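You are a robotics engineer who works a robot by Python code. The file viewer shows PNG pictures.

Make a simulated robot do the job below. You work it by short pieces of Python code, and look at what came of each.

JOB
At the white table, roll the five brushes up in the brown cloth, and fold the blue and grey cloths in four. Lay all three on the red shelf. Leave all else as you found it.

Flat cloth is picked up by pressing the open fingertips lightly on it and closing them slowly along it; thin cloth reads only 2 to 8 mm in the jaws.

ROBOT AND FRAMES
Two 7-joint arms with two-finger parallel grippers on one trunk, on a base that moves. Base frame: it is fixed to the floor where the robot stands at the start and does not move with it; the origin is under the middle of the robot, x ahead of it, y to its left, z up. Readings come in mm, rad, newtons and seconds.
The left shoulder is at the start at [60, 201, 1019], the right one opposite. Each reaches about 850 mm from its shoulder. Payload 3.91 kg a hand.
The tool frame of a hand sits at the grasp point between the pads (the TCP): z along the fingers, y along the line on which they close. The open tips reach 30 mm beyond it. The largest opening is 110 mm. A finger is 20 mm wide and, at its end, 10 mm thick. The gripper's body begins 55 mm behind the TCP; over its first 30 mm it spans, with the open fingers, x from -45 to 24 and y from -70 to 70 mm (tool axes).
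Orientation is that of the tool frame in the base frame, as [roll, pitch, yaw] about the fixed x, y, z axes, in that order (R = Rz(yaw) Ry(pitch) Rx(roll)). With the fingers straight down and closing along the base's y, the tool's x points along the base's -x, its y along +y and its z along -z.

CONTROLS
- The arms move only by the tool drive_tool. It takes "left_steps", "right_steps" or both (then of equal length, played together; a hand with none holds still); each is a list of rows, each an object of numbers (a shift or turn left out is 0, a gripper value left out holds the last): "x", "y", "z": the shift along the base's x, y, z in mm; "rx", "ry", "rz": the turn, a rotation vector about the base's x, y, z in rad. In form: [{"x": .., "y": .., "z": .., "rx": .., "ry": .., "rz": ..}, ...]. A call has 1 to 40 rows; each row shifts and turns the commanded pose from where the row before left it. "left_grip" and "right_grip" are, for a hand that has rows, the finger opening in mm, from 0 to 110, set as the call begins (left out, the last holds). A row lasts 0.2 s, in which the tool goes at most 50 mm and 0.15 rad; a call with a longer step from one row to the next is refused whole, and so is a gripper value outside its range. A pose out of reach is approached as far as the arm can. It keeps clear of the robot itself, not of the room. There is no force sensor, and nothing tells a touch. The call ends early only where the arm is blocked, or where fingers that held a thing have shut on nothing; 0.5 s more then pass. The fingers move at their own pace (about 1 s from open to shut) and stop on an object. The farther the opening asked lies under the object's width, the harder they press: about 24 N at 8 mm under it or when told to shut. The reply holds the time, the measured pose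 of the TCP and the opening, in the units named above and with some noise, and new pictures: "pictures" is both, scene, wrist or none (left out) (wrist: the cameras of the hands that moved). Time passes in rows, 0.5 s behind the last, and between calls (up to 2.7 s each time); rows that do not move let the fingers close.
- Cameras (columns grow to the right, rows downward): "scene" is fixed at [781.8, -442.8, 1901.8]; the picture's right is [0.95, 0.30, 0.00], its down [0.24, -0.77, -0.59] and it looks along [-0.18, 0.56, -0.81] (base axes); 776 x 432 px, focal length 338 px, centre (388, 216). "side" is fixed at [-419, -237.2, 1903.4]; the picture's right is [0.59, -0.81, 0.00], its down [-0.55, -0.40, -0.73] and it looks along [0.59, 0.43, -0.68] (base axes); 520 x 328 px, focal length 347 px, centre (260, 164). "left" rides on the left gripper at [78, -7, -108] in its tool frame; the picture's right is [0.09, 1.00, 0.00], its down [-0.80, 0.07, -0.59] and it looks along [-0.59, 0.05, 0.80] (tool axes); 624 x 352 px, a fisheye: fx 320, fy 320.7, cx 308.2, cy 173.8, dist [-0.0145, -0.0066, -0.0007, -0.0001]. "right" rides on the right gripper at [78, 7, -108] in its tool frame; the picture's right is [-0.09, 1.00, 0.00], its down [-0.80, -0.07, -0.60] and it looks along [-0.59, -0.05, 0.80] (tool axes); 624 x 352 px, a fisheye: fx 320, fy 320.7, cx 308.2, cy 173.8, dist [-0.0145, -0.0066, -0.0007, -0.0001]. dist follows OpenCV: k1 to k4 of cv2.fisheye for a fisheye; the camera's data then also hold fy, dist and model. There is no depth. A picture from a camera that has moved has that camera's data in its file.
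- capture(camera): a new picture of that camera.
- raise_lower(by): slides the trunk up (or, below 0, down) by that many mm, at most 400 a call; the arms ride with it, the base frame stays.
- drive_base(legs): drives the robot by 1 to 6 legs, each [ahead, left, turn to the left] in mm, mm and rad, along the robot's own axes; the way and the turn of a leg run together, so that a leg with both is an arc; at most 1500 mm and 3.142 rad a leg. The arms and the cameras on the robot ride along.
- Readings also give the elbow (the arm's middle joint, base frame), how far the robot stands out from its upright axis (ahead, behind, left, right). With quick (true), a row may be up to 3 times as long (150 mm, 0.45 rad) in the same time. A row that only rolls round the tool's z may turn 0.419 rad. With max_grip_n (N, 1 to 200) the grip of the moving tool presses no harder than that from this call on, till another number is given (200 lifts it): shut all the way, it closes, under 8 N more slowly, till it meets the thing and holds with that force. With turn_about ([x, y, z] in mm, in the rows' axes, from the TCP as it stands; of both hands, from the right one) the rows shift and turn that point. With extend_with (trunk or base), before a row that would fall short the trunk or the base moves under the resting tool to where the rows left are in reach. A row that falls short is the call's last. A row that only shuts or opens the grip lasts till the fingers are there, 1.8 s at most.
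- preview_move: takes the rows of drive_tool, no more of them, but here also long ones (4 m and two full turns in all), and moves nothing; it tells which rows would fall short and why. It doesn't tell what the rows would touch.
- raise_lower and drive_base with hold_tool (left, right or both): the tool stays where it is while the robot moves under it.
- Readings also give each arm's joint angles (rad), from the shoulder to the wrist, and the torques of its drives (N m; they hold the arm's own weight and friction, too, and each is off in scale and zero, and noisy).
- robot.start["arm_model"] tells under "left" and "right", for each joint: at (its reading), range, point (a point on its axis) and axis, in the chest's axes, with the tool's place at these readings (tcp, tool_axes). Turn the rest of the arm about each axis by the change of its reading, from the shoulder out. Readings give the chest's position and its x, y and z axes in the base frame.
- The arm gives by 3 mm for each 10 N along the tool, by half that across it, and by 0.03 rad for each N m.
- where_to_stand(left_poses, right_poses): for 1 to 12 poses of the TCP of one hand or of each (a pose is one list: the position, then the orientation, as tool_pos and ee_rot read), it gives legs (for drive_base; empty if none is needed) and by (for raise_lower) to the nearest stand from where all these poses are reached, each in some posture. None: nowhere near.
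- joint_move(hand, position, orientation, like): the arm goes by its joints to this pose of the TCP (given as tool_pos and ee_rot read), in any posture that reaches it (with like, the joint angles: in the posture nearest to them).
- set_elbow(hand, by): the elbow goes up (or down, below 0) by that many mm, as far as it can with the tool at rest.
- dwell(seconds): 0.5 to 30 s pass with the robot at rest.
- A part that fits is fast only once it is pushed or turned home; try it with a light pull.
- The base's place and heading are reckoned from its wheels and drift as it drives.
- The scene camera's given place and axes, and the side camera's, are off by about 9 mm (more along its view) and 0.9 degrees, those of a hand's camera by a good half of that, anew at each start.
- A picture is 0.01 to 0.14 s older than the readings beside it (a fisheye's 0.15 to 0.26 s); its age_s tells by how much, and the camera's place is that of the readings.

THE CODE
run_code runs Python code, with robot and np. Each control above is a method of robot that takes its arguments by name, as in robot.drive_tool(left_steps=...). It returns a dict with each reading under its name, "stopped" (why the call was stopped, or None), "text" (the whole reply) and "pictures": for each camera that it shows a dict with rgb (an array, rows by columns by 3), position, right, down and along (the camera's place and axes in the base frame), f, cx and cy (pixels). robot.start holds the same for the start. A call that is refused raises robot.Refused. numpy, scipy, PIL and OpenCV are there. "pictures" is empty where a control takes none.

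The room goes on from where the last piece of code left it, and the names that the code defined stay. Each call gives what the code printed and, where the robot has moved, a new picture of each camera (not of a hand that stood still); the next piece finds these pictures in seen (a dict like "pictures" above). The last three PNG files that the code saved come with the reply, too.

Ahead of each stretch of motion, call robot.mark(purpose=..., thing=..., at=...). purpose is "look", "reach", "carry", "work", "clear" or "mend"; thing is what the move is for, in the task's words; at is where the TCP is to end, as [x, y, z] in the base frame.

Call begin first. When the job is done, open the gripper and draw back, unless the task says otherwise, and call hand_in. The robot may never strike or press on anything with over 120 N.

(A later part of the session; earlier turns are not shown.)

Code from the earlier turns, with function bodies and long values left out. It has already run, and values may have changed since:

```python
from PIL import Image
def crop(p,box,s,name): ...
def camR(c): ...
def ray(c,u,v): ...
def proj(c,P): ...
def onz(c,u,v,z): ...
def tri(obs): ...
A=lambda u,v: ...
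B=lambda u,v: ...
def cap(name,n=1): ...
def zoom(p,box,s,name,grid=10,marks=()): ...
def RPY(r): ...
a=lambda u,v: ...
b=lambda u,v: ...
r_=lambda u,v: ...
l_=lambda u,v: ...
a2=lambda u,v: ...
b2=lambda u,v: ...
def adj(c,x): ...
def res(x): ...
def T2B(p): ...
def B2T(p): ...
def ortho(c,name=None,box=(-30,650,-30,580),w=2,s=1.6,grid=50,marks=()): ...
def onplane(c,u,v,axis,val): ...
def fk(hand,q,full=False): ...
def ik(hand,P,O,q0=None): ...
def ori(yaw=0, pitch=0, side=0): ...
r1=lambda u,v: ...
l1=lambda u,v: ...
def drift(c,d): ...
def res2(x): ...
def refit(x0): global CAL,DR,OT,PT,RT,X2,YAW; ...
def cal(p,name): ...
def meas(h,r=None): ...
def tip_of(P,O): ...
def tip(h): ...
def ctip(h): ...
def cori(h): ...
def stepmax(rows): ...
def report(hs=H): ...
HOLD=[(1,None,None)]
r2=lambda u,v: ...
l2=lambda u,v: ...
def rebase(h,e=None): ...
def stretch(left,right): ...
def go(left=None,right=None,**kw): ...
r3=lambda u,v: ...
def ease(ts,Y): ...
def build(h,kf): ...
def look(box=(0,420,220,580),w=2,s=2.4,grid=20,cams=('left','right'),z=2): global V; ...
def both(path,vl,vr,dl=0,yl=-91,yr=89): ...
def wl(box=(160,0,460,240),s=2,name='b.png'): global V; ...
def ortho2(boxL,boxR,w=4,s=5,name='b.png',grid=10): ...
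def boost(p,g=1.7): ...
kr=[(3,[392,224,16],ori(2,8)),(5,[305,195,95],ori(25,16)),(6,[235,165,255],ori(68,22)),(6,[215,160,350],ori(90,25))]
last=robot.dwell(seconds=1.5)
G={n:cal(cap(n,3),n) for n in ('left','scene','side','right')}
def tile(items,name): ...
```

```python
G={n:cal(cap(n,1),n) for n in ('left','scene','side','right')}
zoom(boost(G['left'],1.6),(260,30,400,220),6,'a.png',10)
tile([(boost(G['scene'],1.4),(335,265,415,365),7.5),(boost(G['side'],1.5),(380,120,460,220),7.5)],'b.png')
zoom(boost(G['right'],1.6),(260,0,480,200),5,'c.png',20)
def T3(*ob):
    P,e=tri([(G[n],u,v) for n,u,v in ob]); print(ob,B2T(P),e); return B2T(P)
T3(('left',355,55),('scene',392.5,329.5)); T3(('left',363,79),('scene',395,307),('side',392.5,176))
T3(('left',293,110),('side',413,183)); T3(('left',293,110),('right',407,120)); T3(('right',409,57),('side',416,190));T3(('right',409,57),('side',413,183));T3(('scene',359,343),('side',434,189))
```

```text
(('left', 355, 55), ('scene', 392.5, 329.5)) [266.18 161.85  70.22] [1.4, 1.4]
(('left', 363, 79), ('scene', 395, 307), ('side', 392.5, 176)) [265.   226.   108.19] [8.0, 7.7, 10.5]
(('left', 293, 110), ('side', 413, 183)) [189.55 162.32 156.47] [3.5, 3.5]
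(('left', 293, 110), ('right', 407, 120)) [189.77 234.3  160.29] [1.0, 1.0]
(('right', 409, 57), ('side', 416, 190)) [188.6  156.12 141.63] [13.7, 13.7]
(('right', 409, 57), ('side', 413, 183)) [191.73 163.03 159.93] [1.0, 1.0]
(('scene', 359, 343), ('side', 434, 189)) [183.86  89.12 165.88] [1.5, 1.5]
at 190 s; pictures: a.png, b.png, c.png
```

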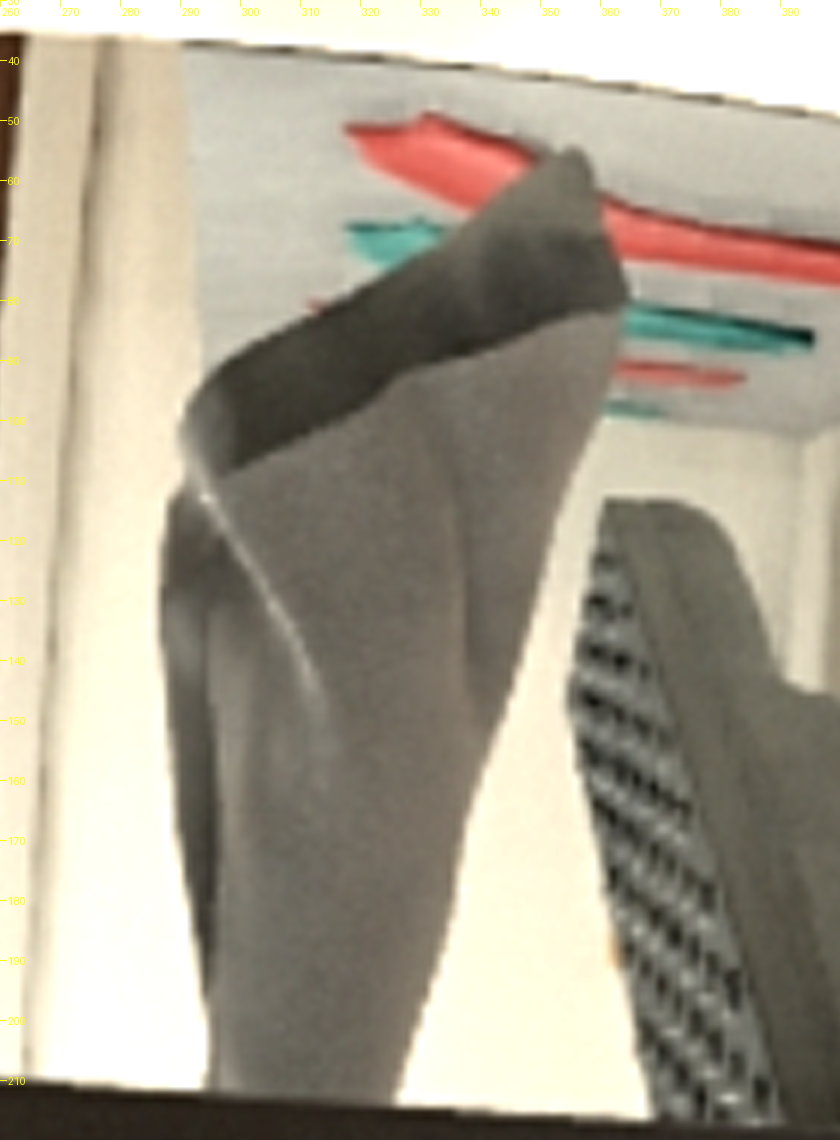

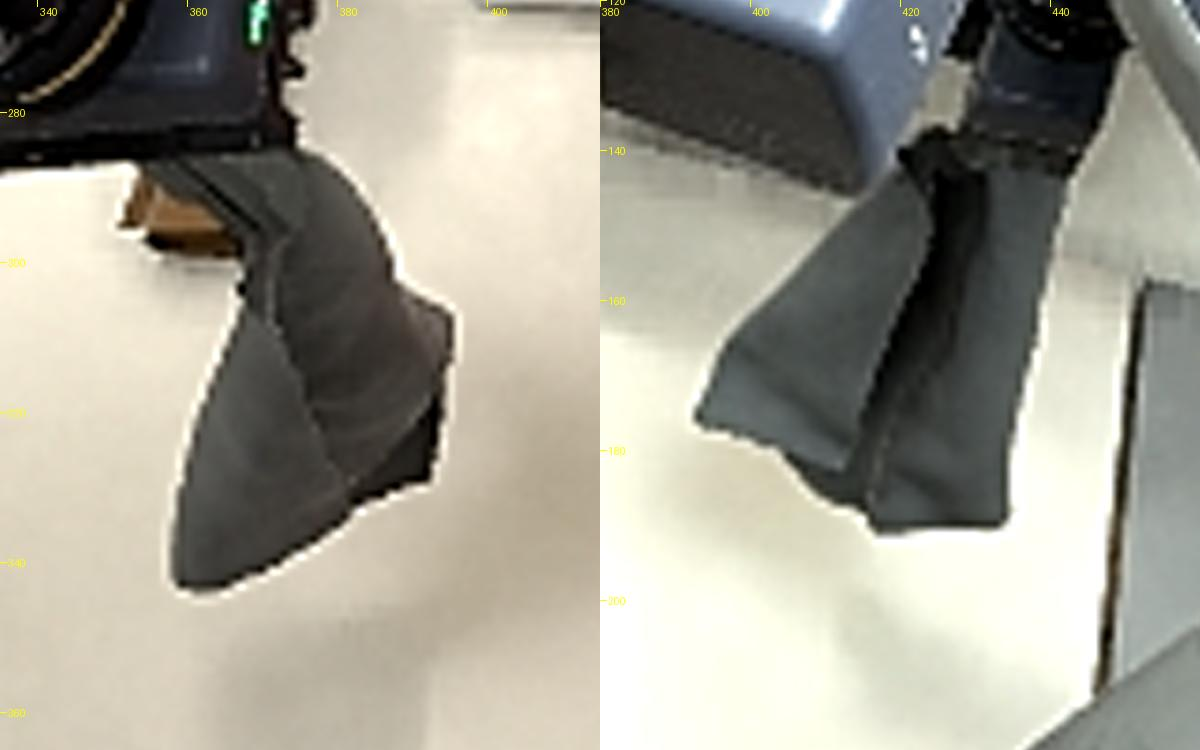

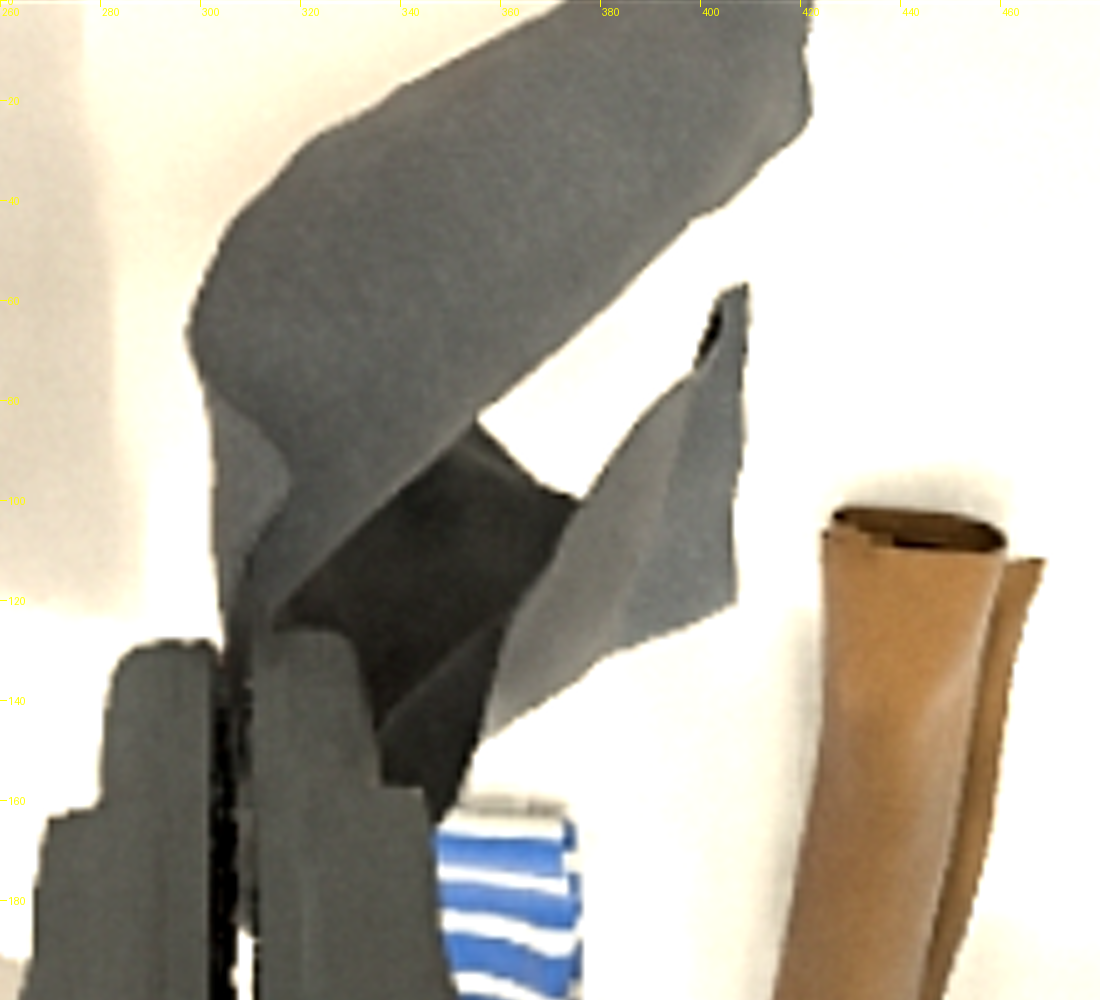

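```python
print(tip('left'),tip('right'))
print(G.keys())
```

```text
[199.61 430.64 184.32] [215.29 159.64 350.44]
dict_keys(['left', 'scene', 'side', 'right'])
at 190 s; pictures: none, as the robot has not moved
```

```python
G={n:cal(cap(n,4),n) for n in ('left','right','scene','side')}
zoom(G['left'],(150,0,470,300),3.2,'a.png',20)
zoom(boost(G['right'],1.4),(250,0,560,220),3.4,'b.png',20)
tile([(G['scene'],(330,260,450,400),5),(G['side'],(370,110,470,230),6)],'c.png')
```

```text
at 190 s; pictures: a.png, b.png, c.png
```

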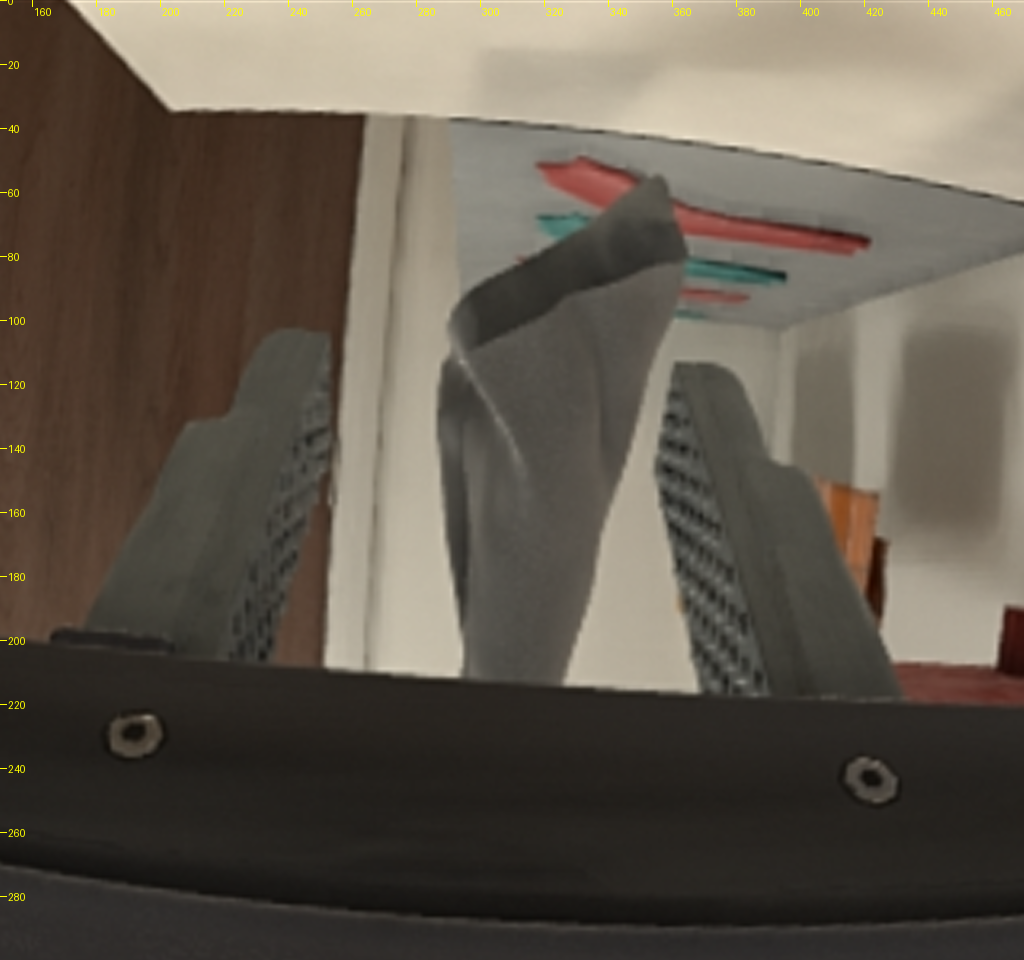

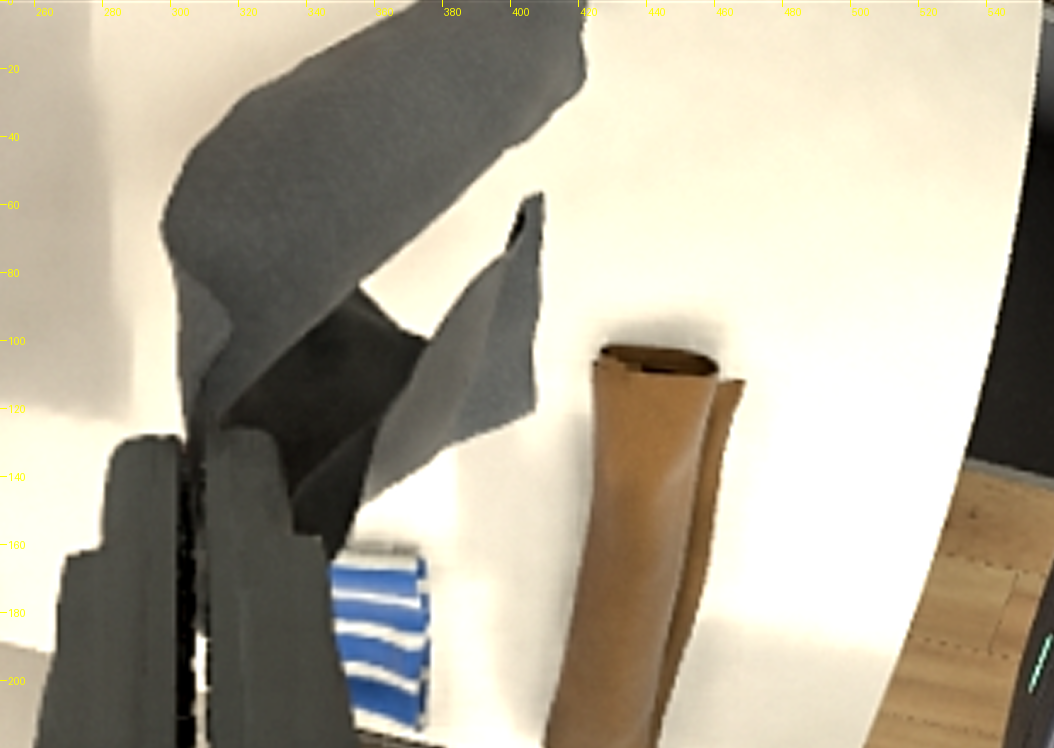

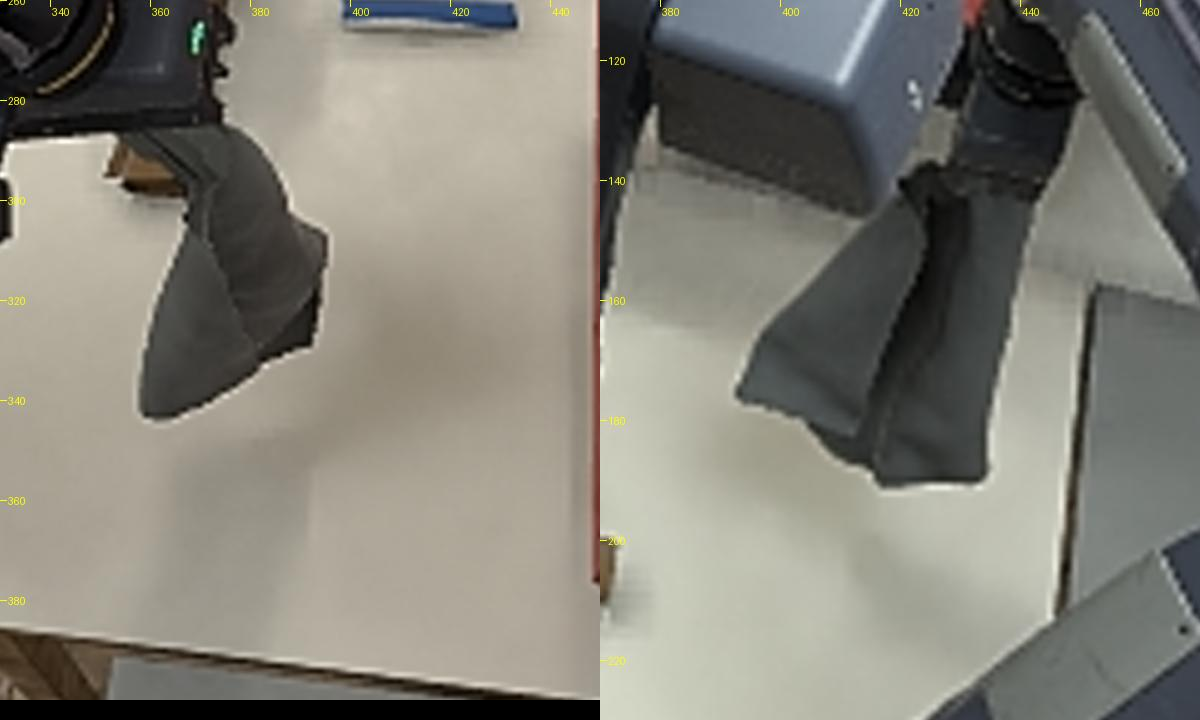

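```python
B=T3(('left',293,110),('right',409,57),('side',413,183))
Dc=T3(('right',422,22),('side',416,190.5),('scene',382,331))
T3(('right',422,22),('side',416,190.5))
T3(('right',422,22),('scene',382,331))
T3(('side',416,190.5),('scene',382,331))
T3(('right',409,57),('side',413,183))
T3(('right',407,121),('side',392.5,176))
pts=[B,Dc,[190,234,160],[265,226,108],[266,162,70],[184,89,166]]
mk={n:[proj(G[n],T2B(np.array(p,float))) for p in pts] for n in G}
for n in G: print(n,np.round(mk[n],0).tolist())
zoom(boost(G['left'],1.8),(270,40,380,220),5.5,'a.png',10,marks=mk['left'])
zoom(boost(G['side'],1.9),(380,125,450,200),13,'b.png',10,marks=mk['side'])
zoom(boost(G['scene'],2.2),(345,275,405,350),13,'c.png',10,marks=mk['scene'])
```

```text
(('left', 293, 110), ('right', 409, 57), ('side', 413, 183)) [190.71 163.54 156.6 ] [4.4, 2.3, 3.1]
(('right', 422, 22), ('side', 416, 190.5), ('scene', 382, 331)) [213.19 140.16 101.88] [27.7, 4.0, 25.2]
(('right', 422, 22), ('side', 416, 190.5)) [184.77 137.44 130.93] [6.0, 6.0]
(('right', 422, 22), ('scene', 382, 331)) [216.04 179.64 -72.34] [20.7, 20.7]
(('side', 416, 190.5), ('scene', 382, 331)) [235.25 142.12  90.19] [6.3, 6.3]
(('right', 409, 57), ('side', 413, 183)) [191.73 163.03 159.93] [1.0, 1.0]
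(('right', 407, 121), ('side', 392.5, 176)) [191.24 235.83 163.38] [1.9, 1.9]
left [[295.0, 112.0], [315.0, 76.0], [294.0, 110.0], [363.0, 72.0], [356.0, 55.0], [291.0, 122.0]]
right [[411.0, 56.0], [398.0, 23.0], [408.0, 120.0], [356.0, 88.0], [362.0, 33.0], [417.0, -17.0]]
scene [[366.0, 317.0], [373.0, 332.0], [369.0, 293.0], [394.0, 305.0], [392.0, 329.0], [359.0, 343.0]]
side [[412.0, 184.0], [415.0, 191.0], [393.0, 177.0], [395.0, 175.0], [409.0, 186.0], [434.0, 189.0]]
at 190 s; pictures: a.png, b.png, c.png
```

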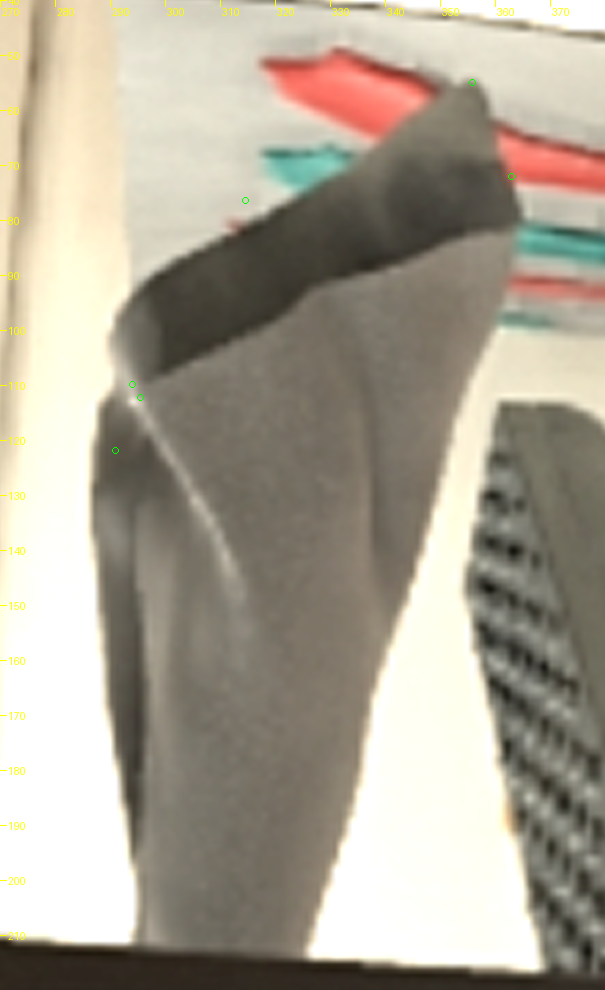

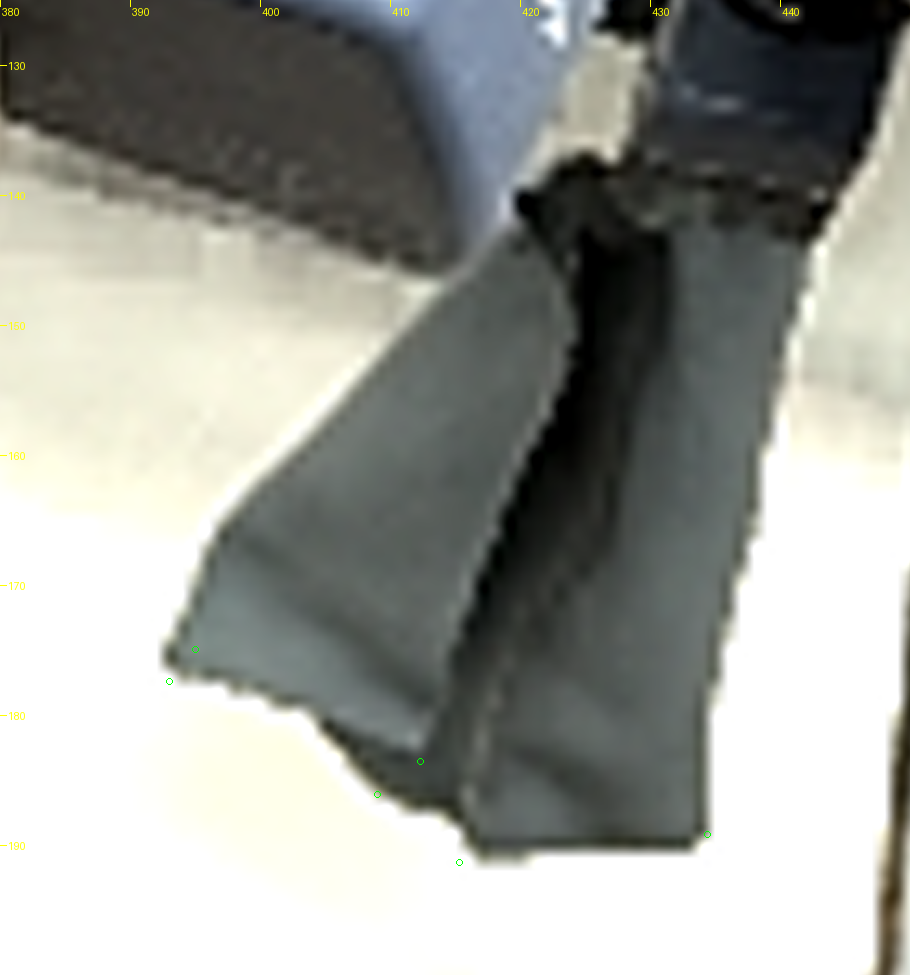

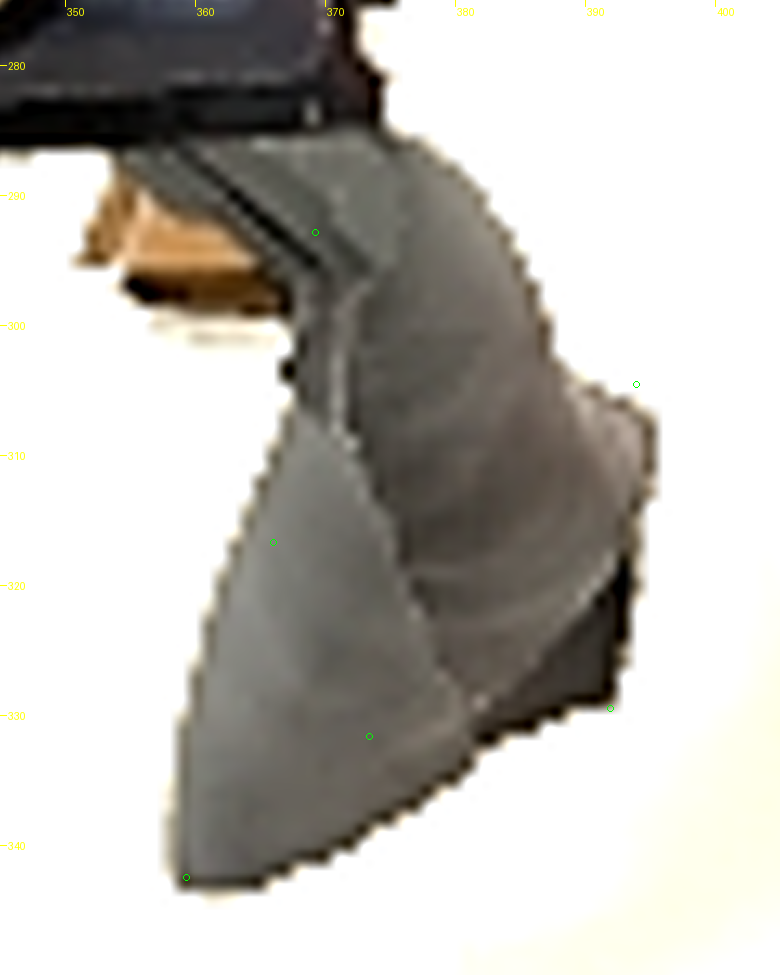

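```python
G2={n:cal(cap(n,10),n) for n in ('left','right')}
def stretchc(p,lo,hi):
    q=dict(p); q['rgb']=np.clip((p['rgb'].astype(float)-lo)*255/(hi-lo),0,255).astype(np.uint8); return q
zoom(stretchc(G2['right'],10,170),(330,40,430,170),8,'a.png',10)
zoom(stretchc(G2['left'],50,160),(275,75,345,215),7.5,'b.png',10)
zoom(stretchc(G2['right'],30,140),(285,0,430,140),7,'c.png',10)
print(B2T(G2['left']['position']),B2T(G2['right']['position']),B2T(G['side']['position']),B2T(G['scene']['position']))
```

```text
[196.56 585.53 191.31] [151.15  77.09 471.73] [-846.67  289.98 1096.53] [ 285.13 -147.44 1105.62]
at 190 s; pictures: a.png, b.png, c.png
```

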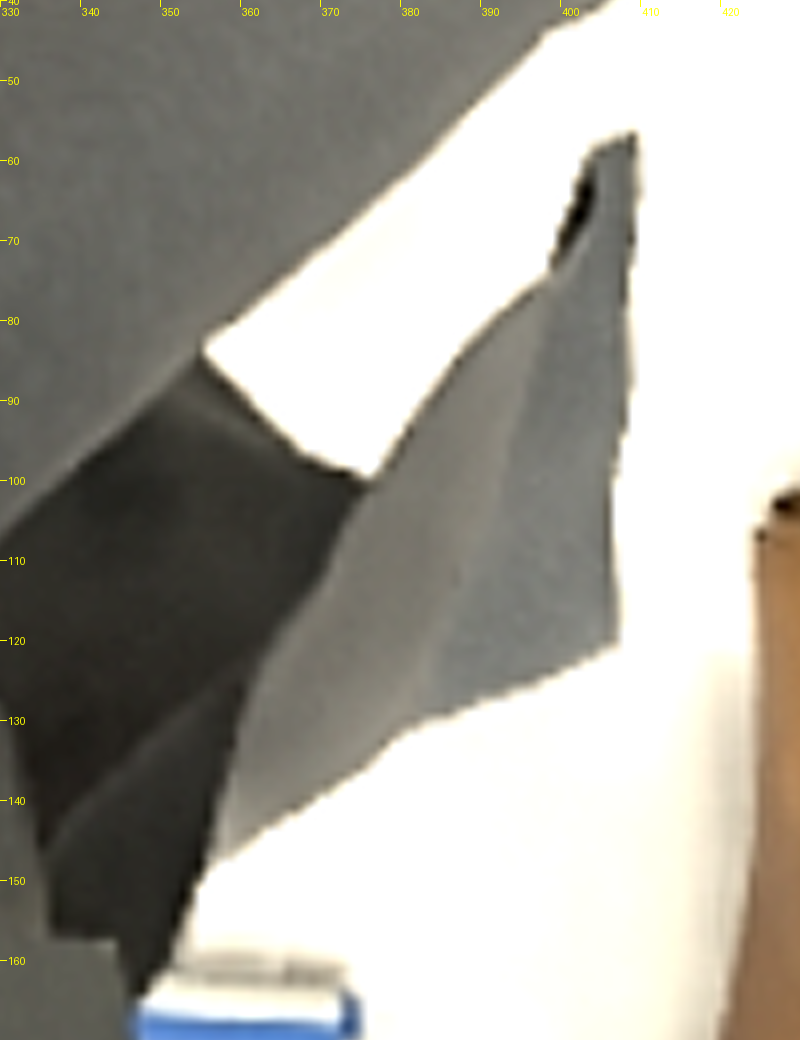

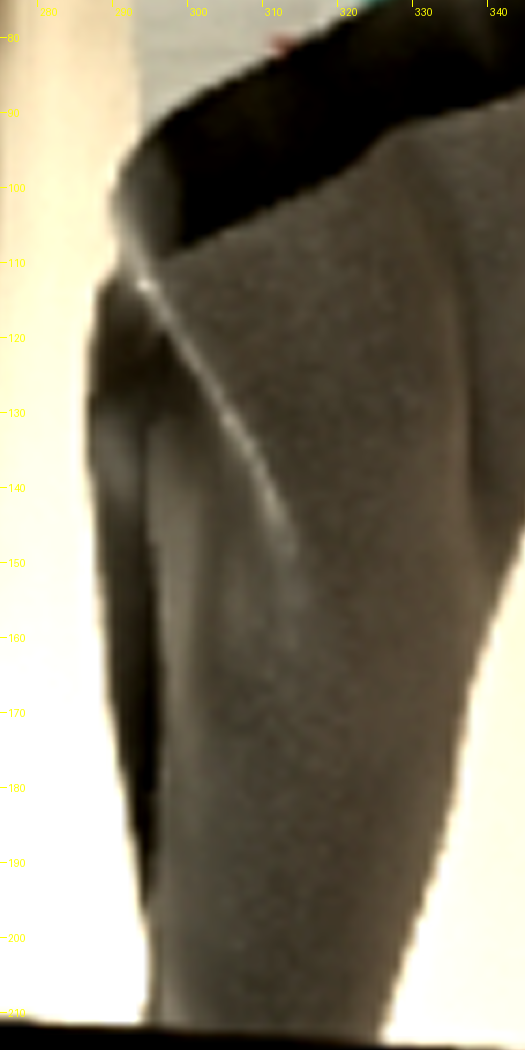

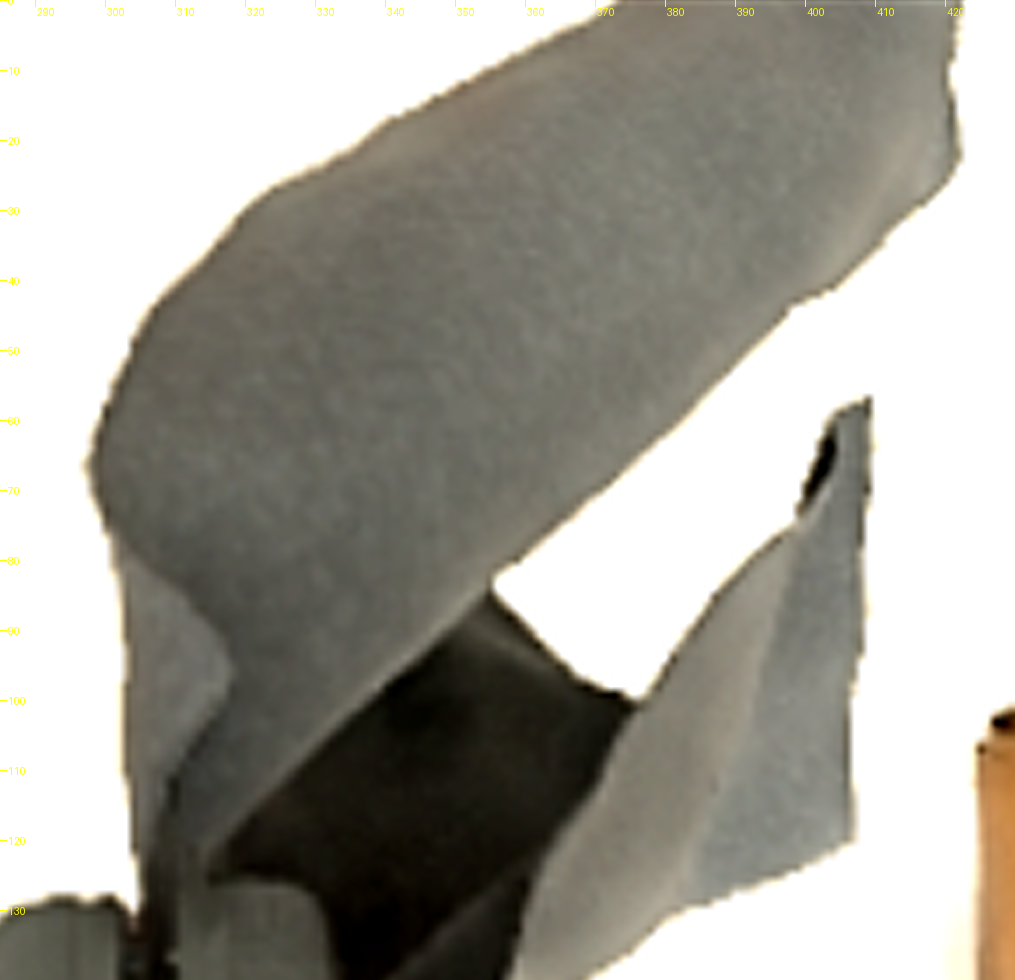

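```python
for sd in (-75,-85):
    go(left=[(5,[192,275,178],ori(-90,0,sd)),(3,[194,210,175],None)],preview=True)
print(np.round(last['left_joints'],2) if 'left_joints' in last else last.keys())
```

```text
{'left': (np.float64(40.1), np.float64(0.077))} 8
every row is in reach
{'left': (np.float64(40.2), np.float64(0.129))} 8
every row is in reach
dict_keys(['stopped', 'text', 't', 'left_tool_pos', 'left_ee_rot', 'left_gripper_width', 'left_joint angles', 'left_joint torques', 'left_elbow', 'right_tool_pos', 'right_ee_rot', 'right_gripper_width', 'right_joint angles', 'right_joint torques', 'right_elbow', 'trunk travel left (down, up)', 'robot x, y, heading', 'stands out', 'chest position', 'chest axes', 'pictures'])
at 190 s; pictures: scene, side
```

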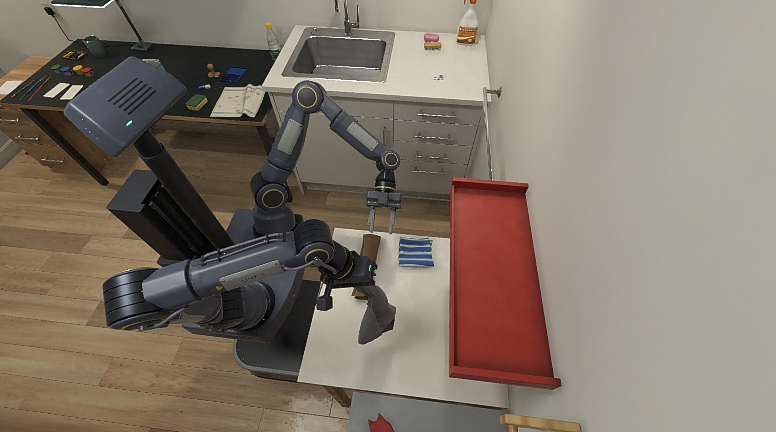

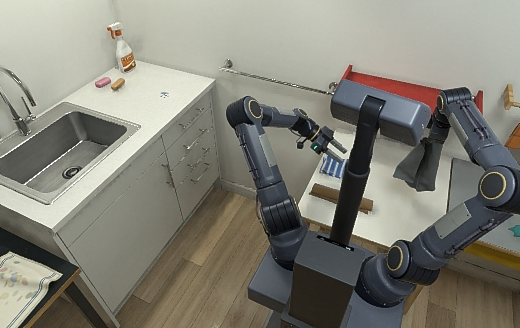

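```python
go(left=[(6,[190,275,178],ori(-90,0,-80))],lg=34,mark=('reach','grey cloth, second corner'))
G={n:cal(cap(n,4),n) for n in ('left','right','scene','side')}
zoom(boost(G['left'],1.5),(190,0,450,230),4,'a.png',20)
zoom(boost(G['right'],1.4),(250,0,560,220),3.4,'b.png',20)
tile([(G['scene'],(330,260,450,400),5),(G['side'],(350,110,470,230),5)],'c.png')
```

```text
t 192.0 stopped None
  left tip [189.82 274.9  176.81] err [-0.3  -0.1  -1.18] rot err [0.01 0.07 0.25] w 34.0
at 192 s; pictures: scene, left, side, a.png, b.png, c.png
```

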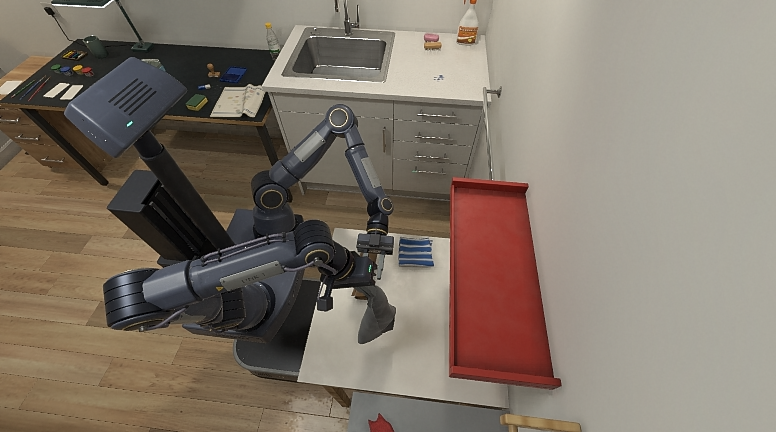

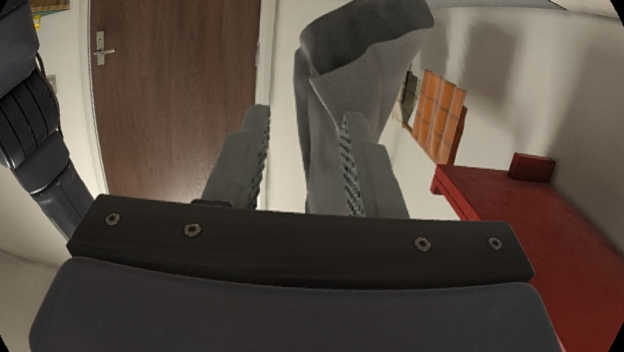

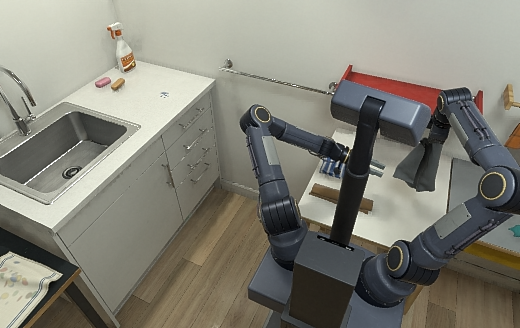

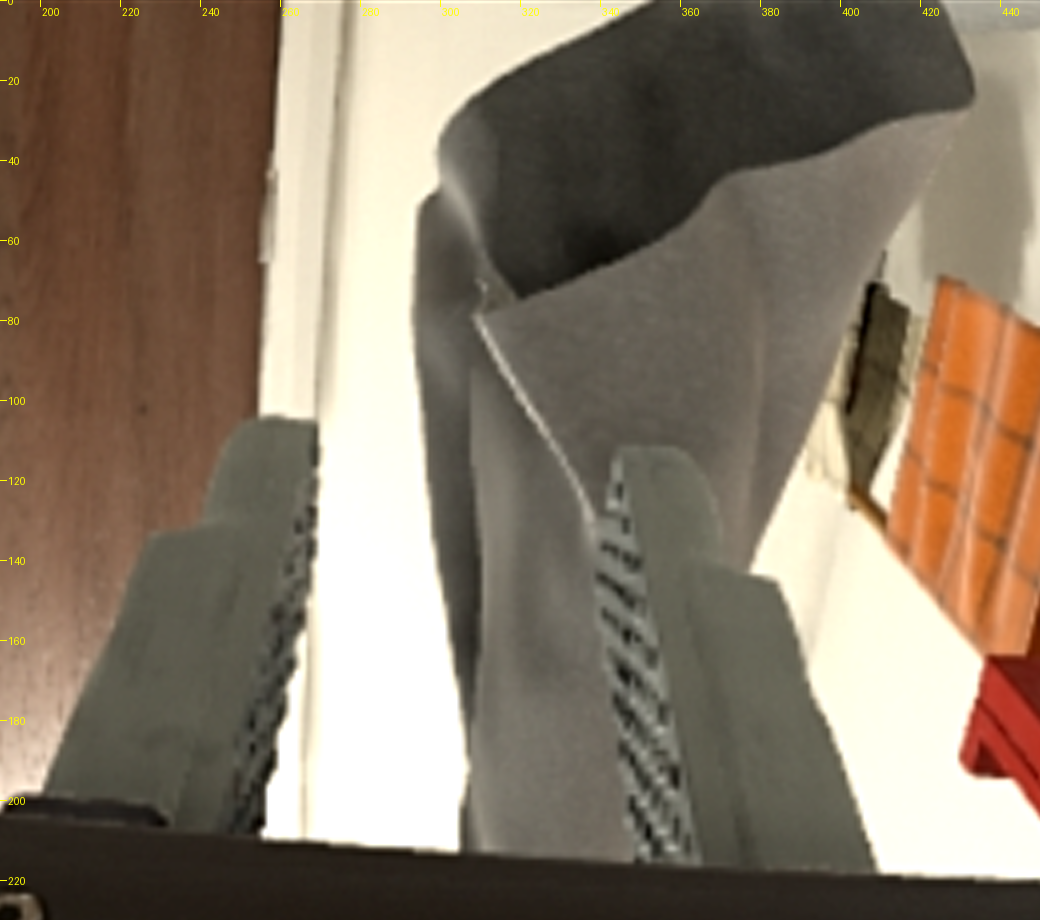

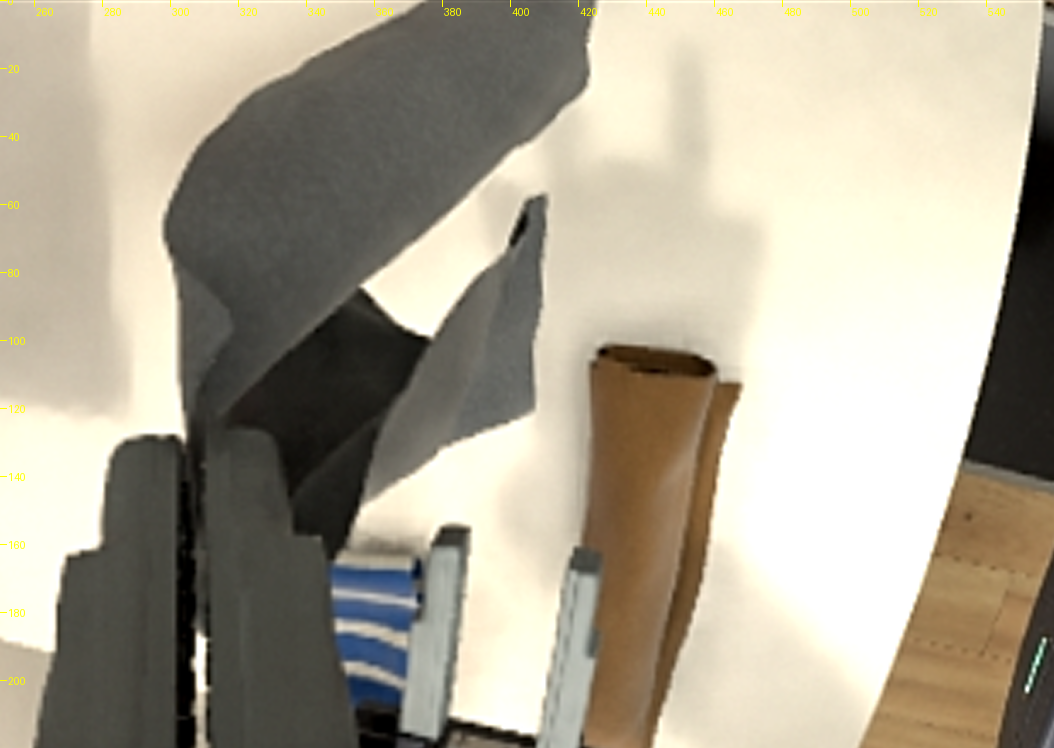

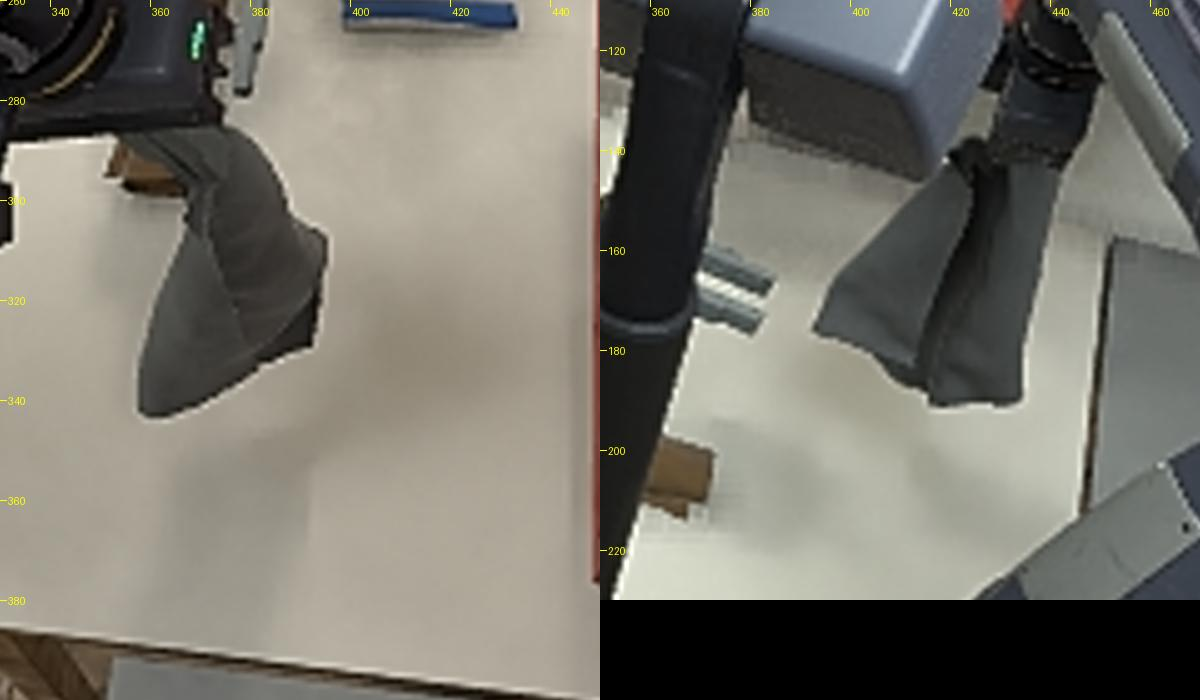

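```python
G['left']=cal(cap('left',12),'left'); G['left0']=G2['left']
T3(('left',309,79),('left0',293.5,112),('right',407,121),('side',392.5,176))
T3(('left',338,130),('left0',312,146),('right',381,131),('side',397,165))
T3(('left',370,44),('left0',326,93))
T3(('left',432,26),('left0',364,80))
T3(('left',301,38),('left0',290.5,101))
pts=[[191,163,160],[185,137,131],[184,89,166]]
mk=[proj(G['left'],T2B(np.array(p,float))) for p in pts]; print(np.round(mk))
zoom(stretchc(G['left'],30,150),(285,15,375,145),8,'a.png',10,marks=mk)
zoom(stretchc(G['left'],50,130),(295,45,335,100),18,'b.png',5,marks=mk)
```

```text
(('left', 309, 79), ('left0', 293.5, 112), ('right', 407, 121), ('side', 392.5, 176)) [190.59 235.8  162.15] [1.5, 1.1, 1.6, 2.9]
(('left', 338, 130), ('left0', 312, 146), ('right', 381, 131), ('side', 397, 165)) [213.01 232.35 197.02] [5.1, 1.1, 2.3, 5.9]
(('left', 370, 44), ('left0', 326, 93)) [224.73 227.97 136.82] [0.9, 0.9]
(('left', 432, 26), ('left0', 364, 80)) [267.28 220.44 116.9 ] [0.8, 0.8]
(('left', 301, 38), ('left0', 290.5, 101)) [182.86 145.61 140.04] [0.5, 0.5]
[[308.  64.]
 [304.  28.]
 [300.  61.]]
at 192 s; pictures: a.png, b.png
```

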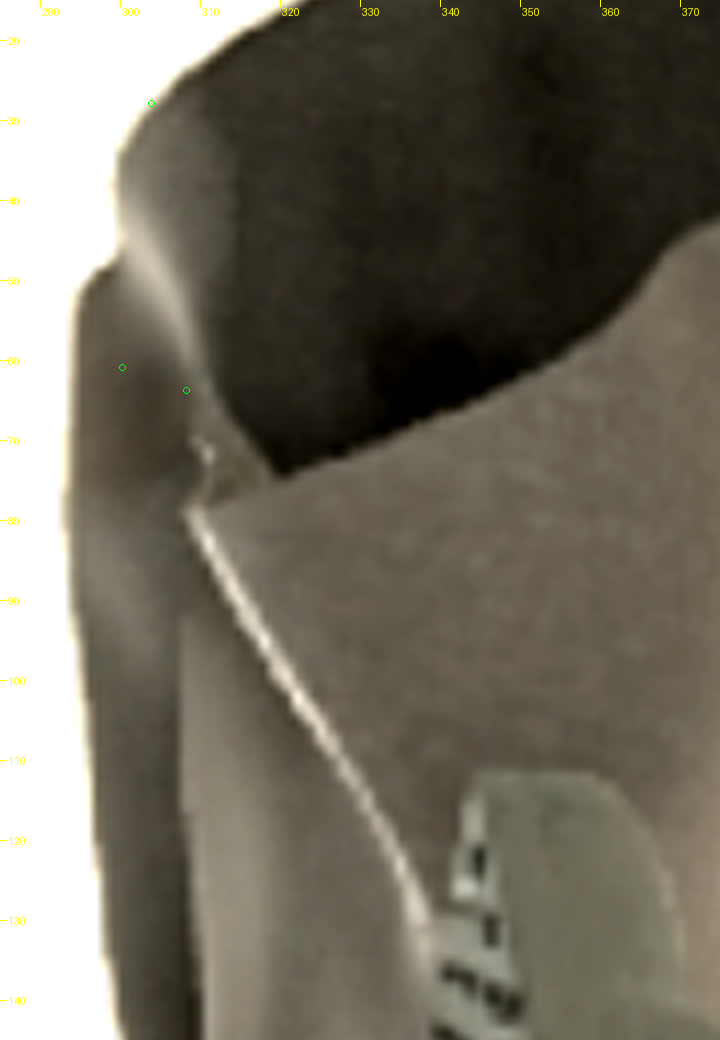

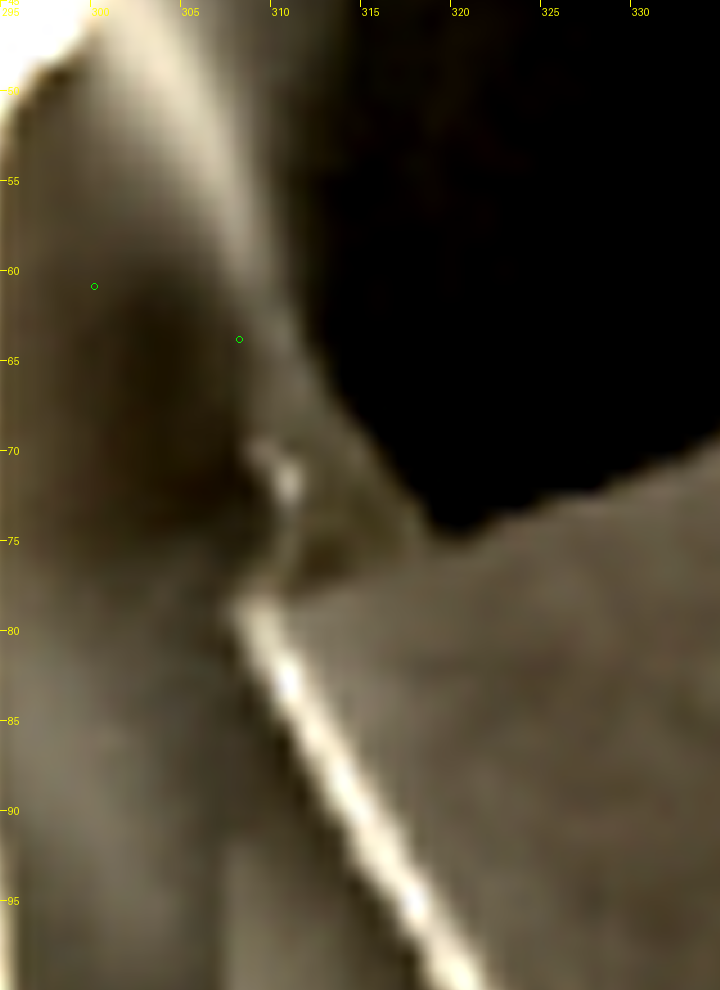

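```python
from scipy.ndimage import map_coordinates, gaussian_filter
def edge(p,xs,y_of,rng=5):
    g=gaussian_filter(p['rgb'].astype(float).mean(2),0.6); out=[]
    for x in xs:
        ys=np.arange(y_of(x)-rng,y_of(x)+rng,0.1); val=map_coordinates(g,[ys,np.full_like(ys,x)],order=3)
        d=np.gradient(val); out.append((x,ys[np.argmax(d)]))
    return np.array(out)
e1=edge(G['left'],np.arange(313,430,4.),lambda x:np.interp(x,[310,320,358,370,395,410,432],[78,74,57,44,38,31,26]))
e0=edge(G['left0'],np.arange(297,362,.5),lambda x:np.interp(x,[296,320,326,345,352,363],[110,98,93,86,82,80]),4)
for x,y in e1:
    best=None
    for x0,y0 in e0:
        P,e=tri([(G['left'],x,y),(G['left0'],x0,y0)]); Pt=B2T(P)
        if 140<Pt[1]<270 and (best is None or sum(e)<best[0]): best=(sum(e),Pt,x0,y0)
    if best: print(x,round(y,1),np.round(best[1]),round(best[0],1),'right px',np.round(proj(G['right'],T2B(best[1]))))
```

```text
313.0 77.7 [193. 237. 160.] 0.2 right px [404. 121.]
317.0 71.4 [195. 226. 157.] 0.2 right px [403. 111.]
321.0 74.6 [197. 237. 157.] 0.0 right px [401. 120.]
325.0 72.9 [199. 238. 156.] 0.0 right px [399. 120.]
329.0 71.9 [201. 241. 155.] 0.0 right px [397. 122.]
333.0 69.9 [204. 238. 154.] 0.2 right px [396. 119.]
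337.0 67.7 [206. 238. 152.] 0.4 right px [394. 118.]
341.0 66.4 [208. 239. 151.] 0.2 right px [392. 118.]
345.0 64.9 [210. 241. 150.] 0.2 right px [391. 118.]
349.0 62.6 [212. 239. 148.] 0.2 right px [389. 116.]
353.0 60.6 [215. 239. 147.] 0.2 right px [387. 115.]
357.0 57.9 [217. 236. 145.] 0.0 right px [386. 112.]
361.0 55.4 [219. 236. 144.] 0.2 right px [384. 111.]
365.0 51.8 [221. 238. 141.] 0.0 right px [383. 112.]
369.0 45.8 [224. 231. 137.] 0.2 right px [381. 105.]
373.0 43.2 [227. 229. 135.] 0.0 right px [379. 102.]
377.0 42.3 [229. 230. 135.] 0.0 right px [378. 103.]
381.0 41.7 [232. 228. 134.] 0.2 right px [376. 100.]
385.0 40.7 [234. 230. 133.] 0.2 right px [374. 101.]
389.0 40.2 [237. 229. 132.] 0.2 right px [372. 100.]
393.0 38.8 [239. 228. 131.] 0.2 right px [370.  99.]
397.0 37.7 [242. 226. 130.] 0.0 right px [368.  96.]
401.0 35.7 [245. 227. 128.] 0.0 right px [367.  96.]
405.0 33.6 [247. 225. 126.] 0.2 right px [365.  94.]
409.0 31.7 [250. 224. 124.] 0.2 right px [363.  92.]
413.0 30.2 [253. 223. 123.] 0.2 right px [361.  91.]
417.0 29.4 [256. 223. 122.] 0.0 right px [359.  90.]
421.0 28.5 [258. 224. 121.] 0.2 right px [357.  91.]
425.0 28.1 [261. 223. 120.] 0.0 right px [355.  90.]
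429.0 27.6 [265. 219. 119.] 0.0 right px [352.  86.]
at 192 s; pictures: none, as the robot has not moved
```

```python
G['scene']=cal(cap('scene',12),'scene'); G['right']=cal(cap('right',8),'right')
zoom(stretchc(G['scene'],40,150),(350,280,400,350),14,'a.png',5)
zoom(stretchc(G['right'],40,150),(280,0,430,140),7,'b.png',10)
sil=np.array([[305,128],[303,100],[301,78],[298,66],[304,46],[323,27],[339,18],[356,9],[375,0]],float)
s=np.linspace(0,len(sil)-1,200); S=np.stack([np.interp(s,range(len(sil)),sil[:,i]) for i in (0,1)],1)
for px in [(371,298),(371,303),(371,308),(374,313),(376,319),(378,325),(381,330),(376,286),(383,293),(387,302)]:
    res=[]
    for q in S:
        P,e=tri([(G['scene'],*px),(G['right'],*q)]); res.append((sum(e),B2T(P),q))
    res.sort(key=lambda r:r[0]); print(px,round(res[0][0],1),np.round(res[0][1]),np.round(res[0][2]))
for w in (130,150,170,190): print(w,np.round(onplane(G['scene'],381,330,2,w)))
```

```text
(371, 298) 0.2 [215. 145. 350.] [304. 120.]
(371, 303) 0.2 [216. 134. 347.] [303.  96.]
(371, 308) 0.2 [218. 123. 345.] [300.  73.]
(374, 313) 0.0 [225. 119. 326.] [302.  52.]
(376, 319) 0.2 [229. 115. 296.] [317.  33.]
(378, 325) 0.0 [233. 114. 253.] [335.  20.]
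(381, 330) 0.0 [240. 117. 207.] [346.  14.]
(376, 286) 21.4 [224. 173. 332.] [305. 128.]
(383, 293) 1.8 [239. 178. 304.] [305. 128.]
(387, 302) 0.0 [250. 166. 282.] [303.  97.]
130 [236. 139. 130.]
150 [237. 133. 150.]
170 [238. 127. 170.]
190 [239. 122. 190.]
at 192 s; pictures: a.png, b.png
```

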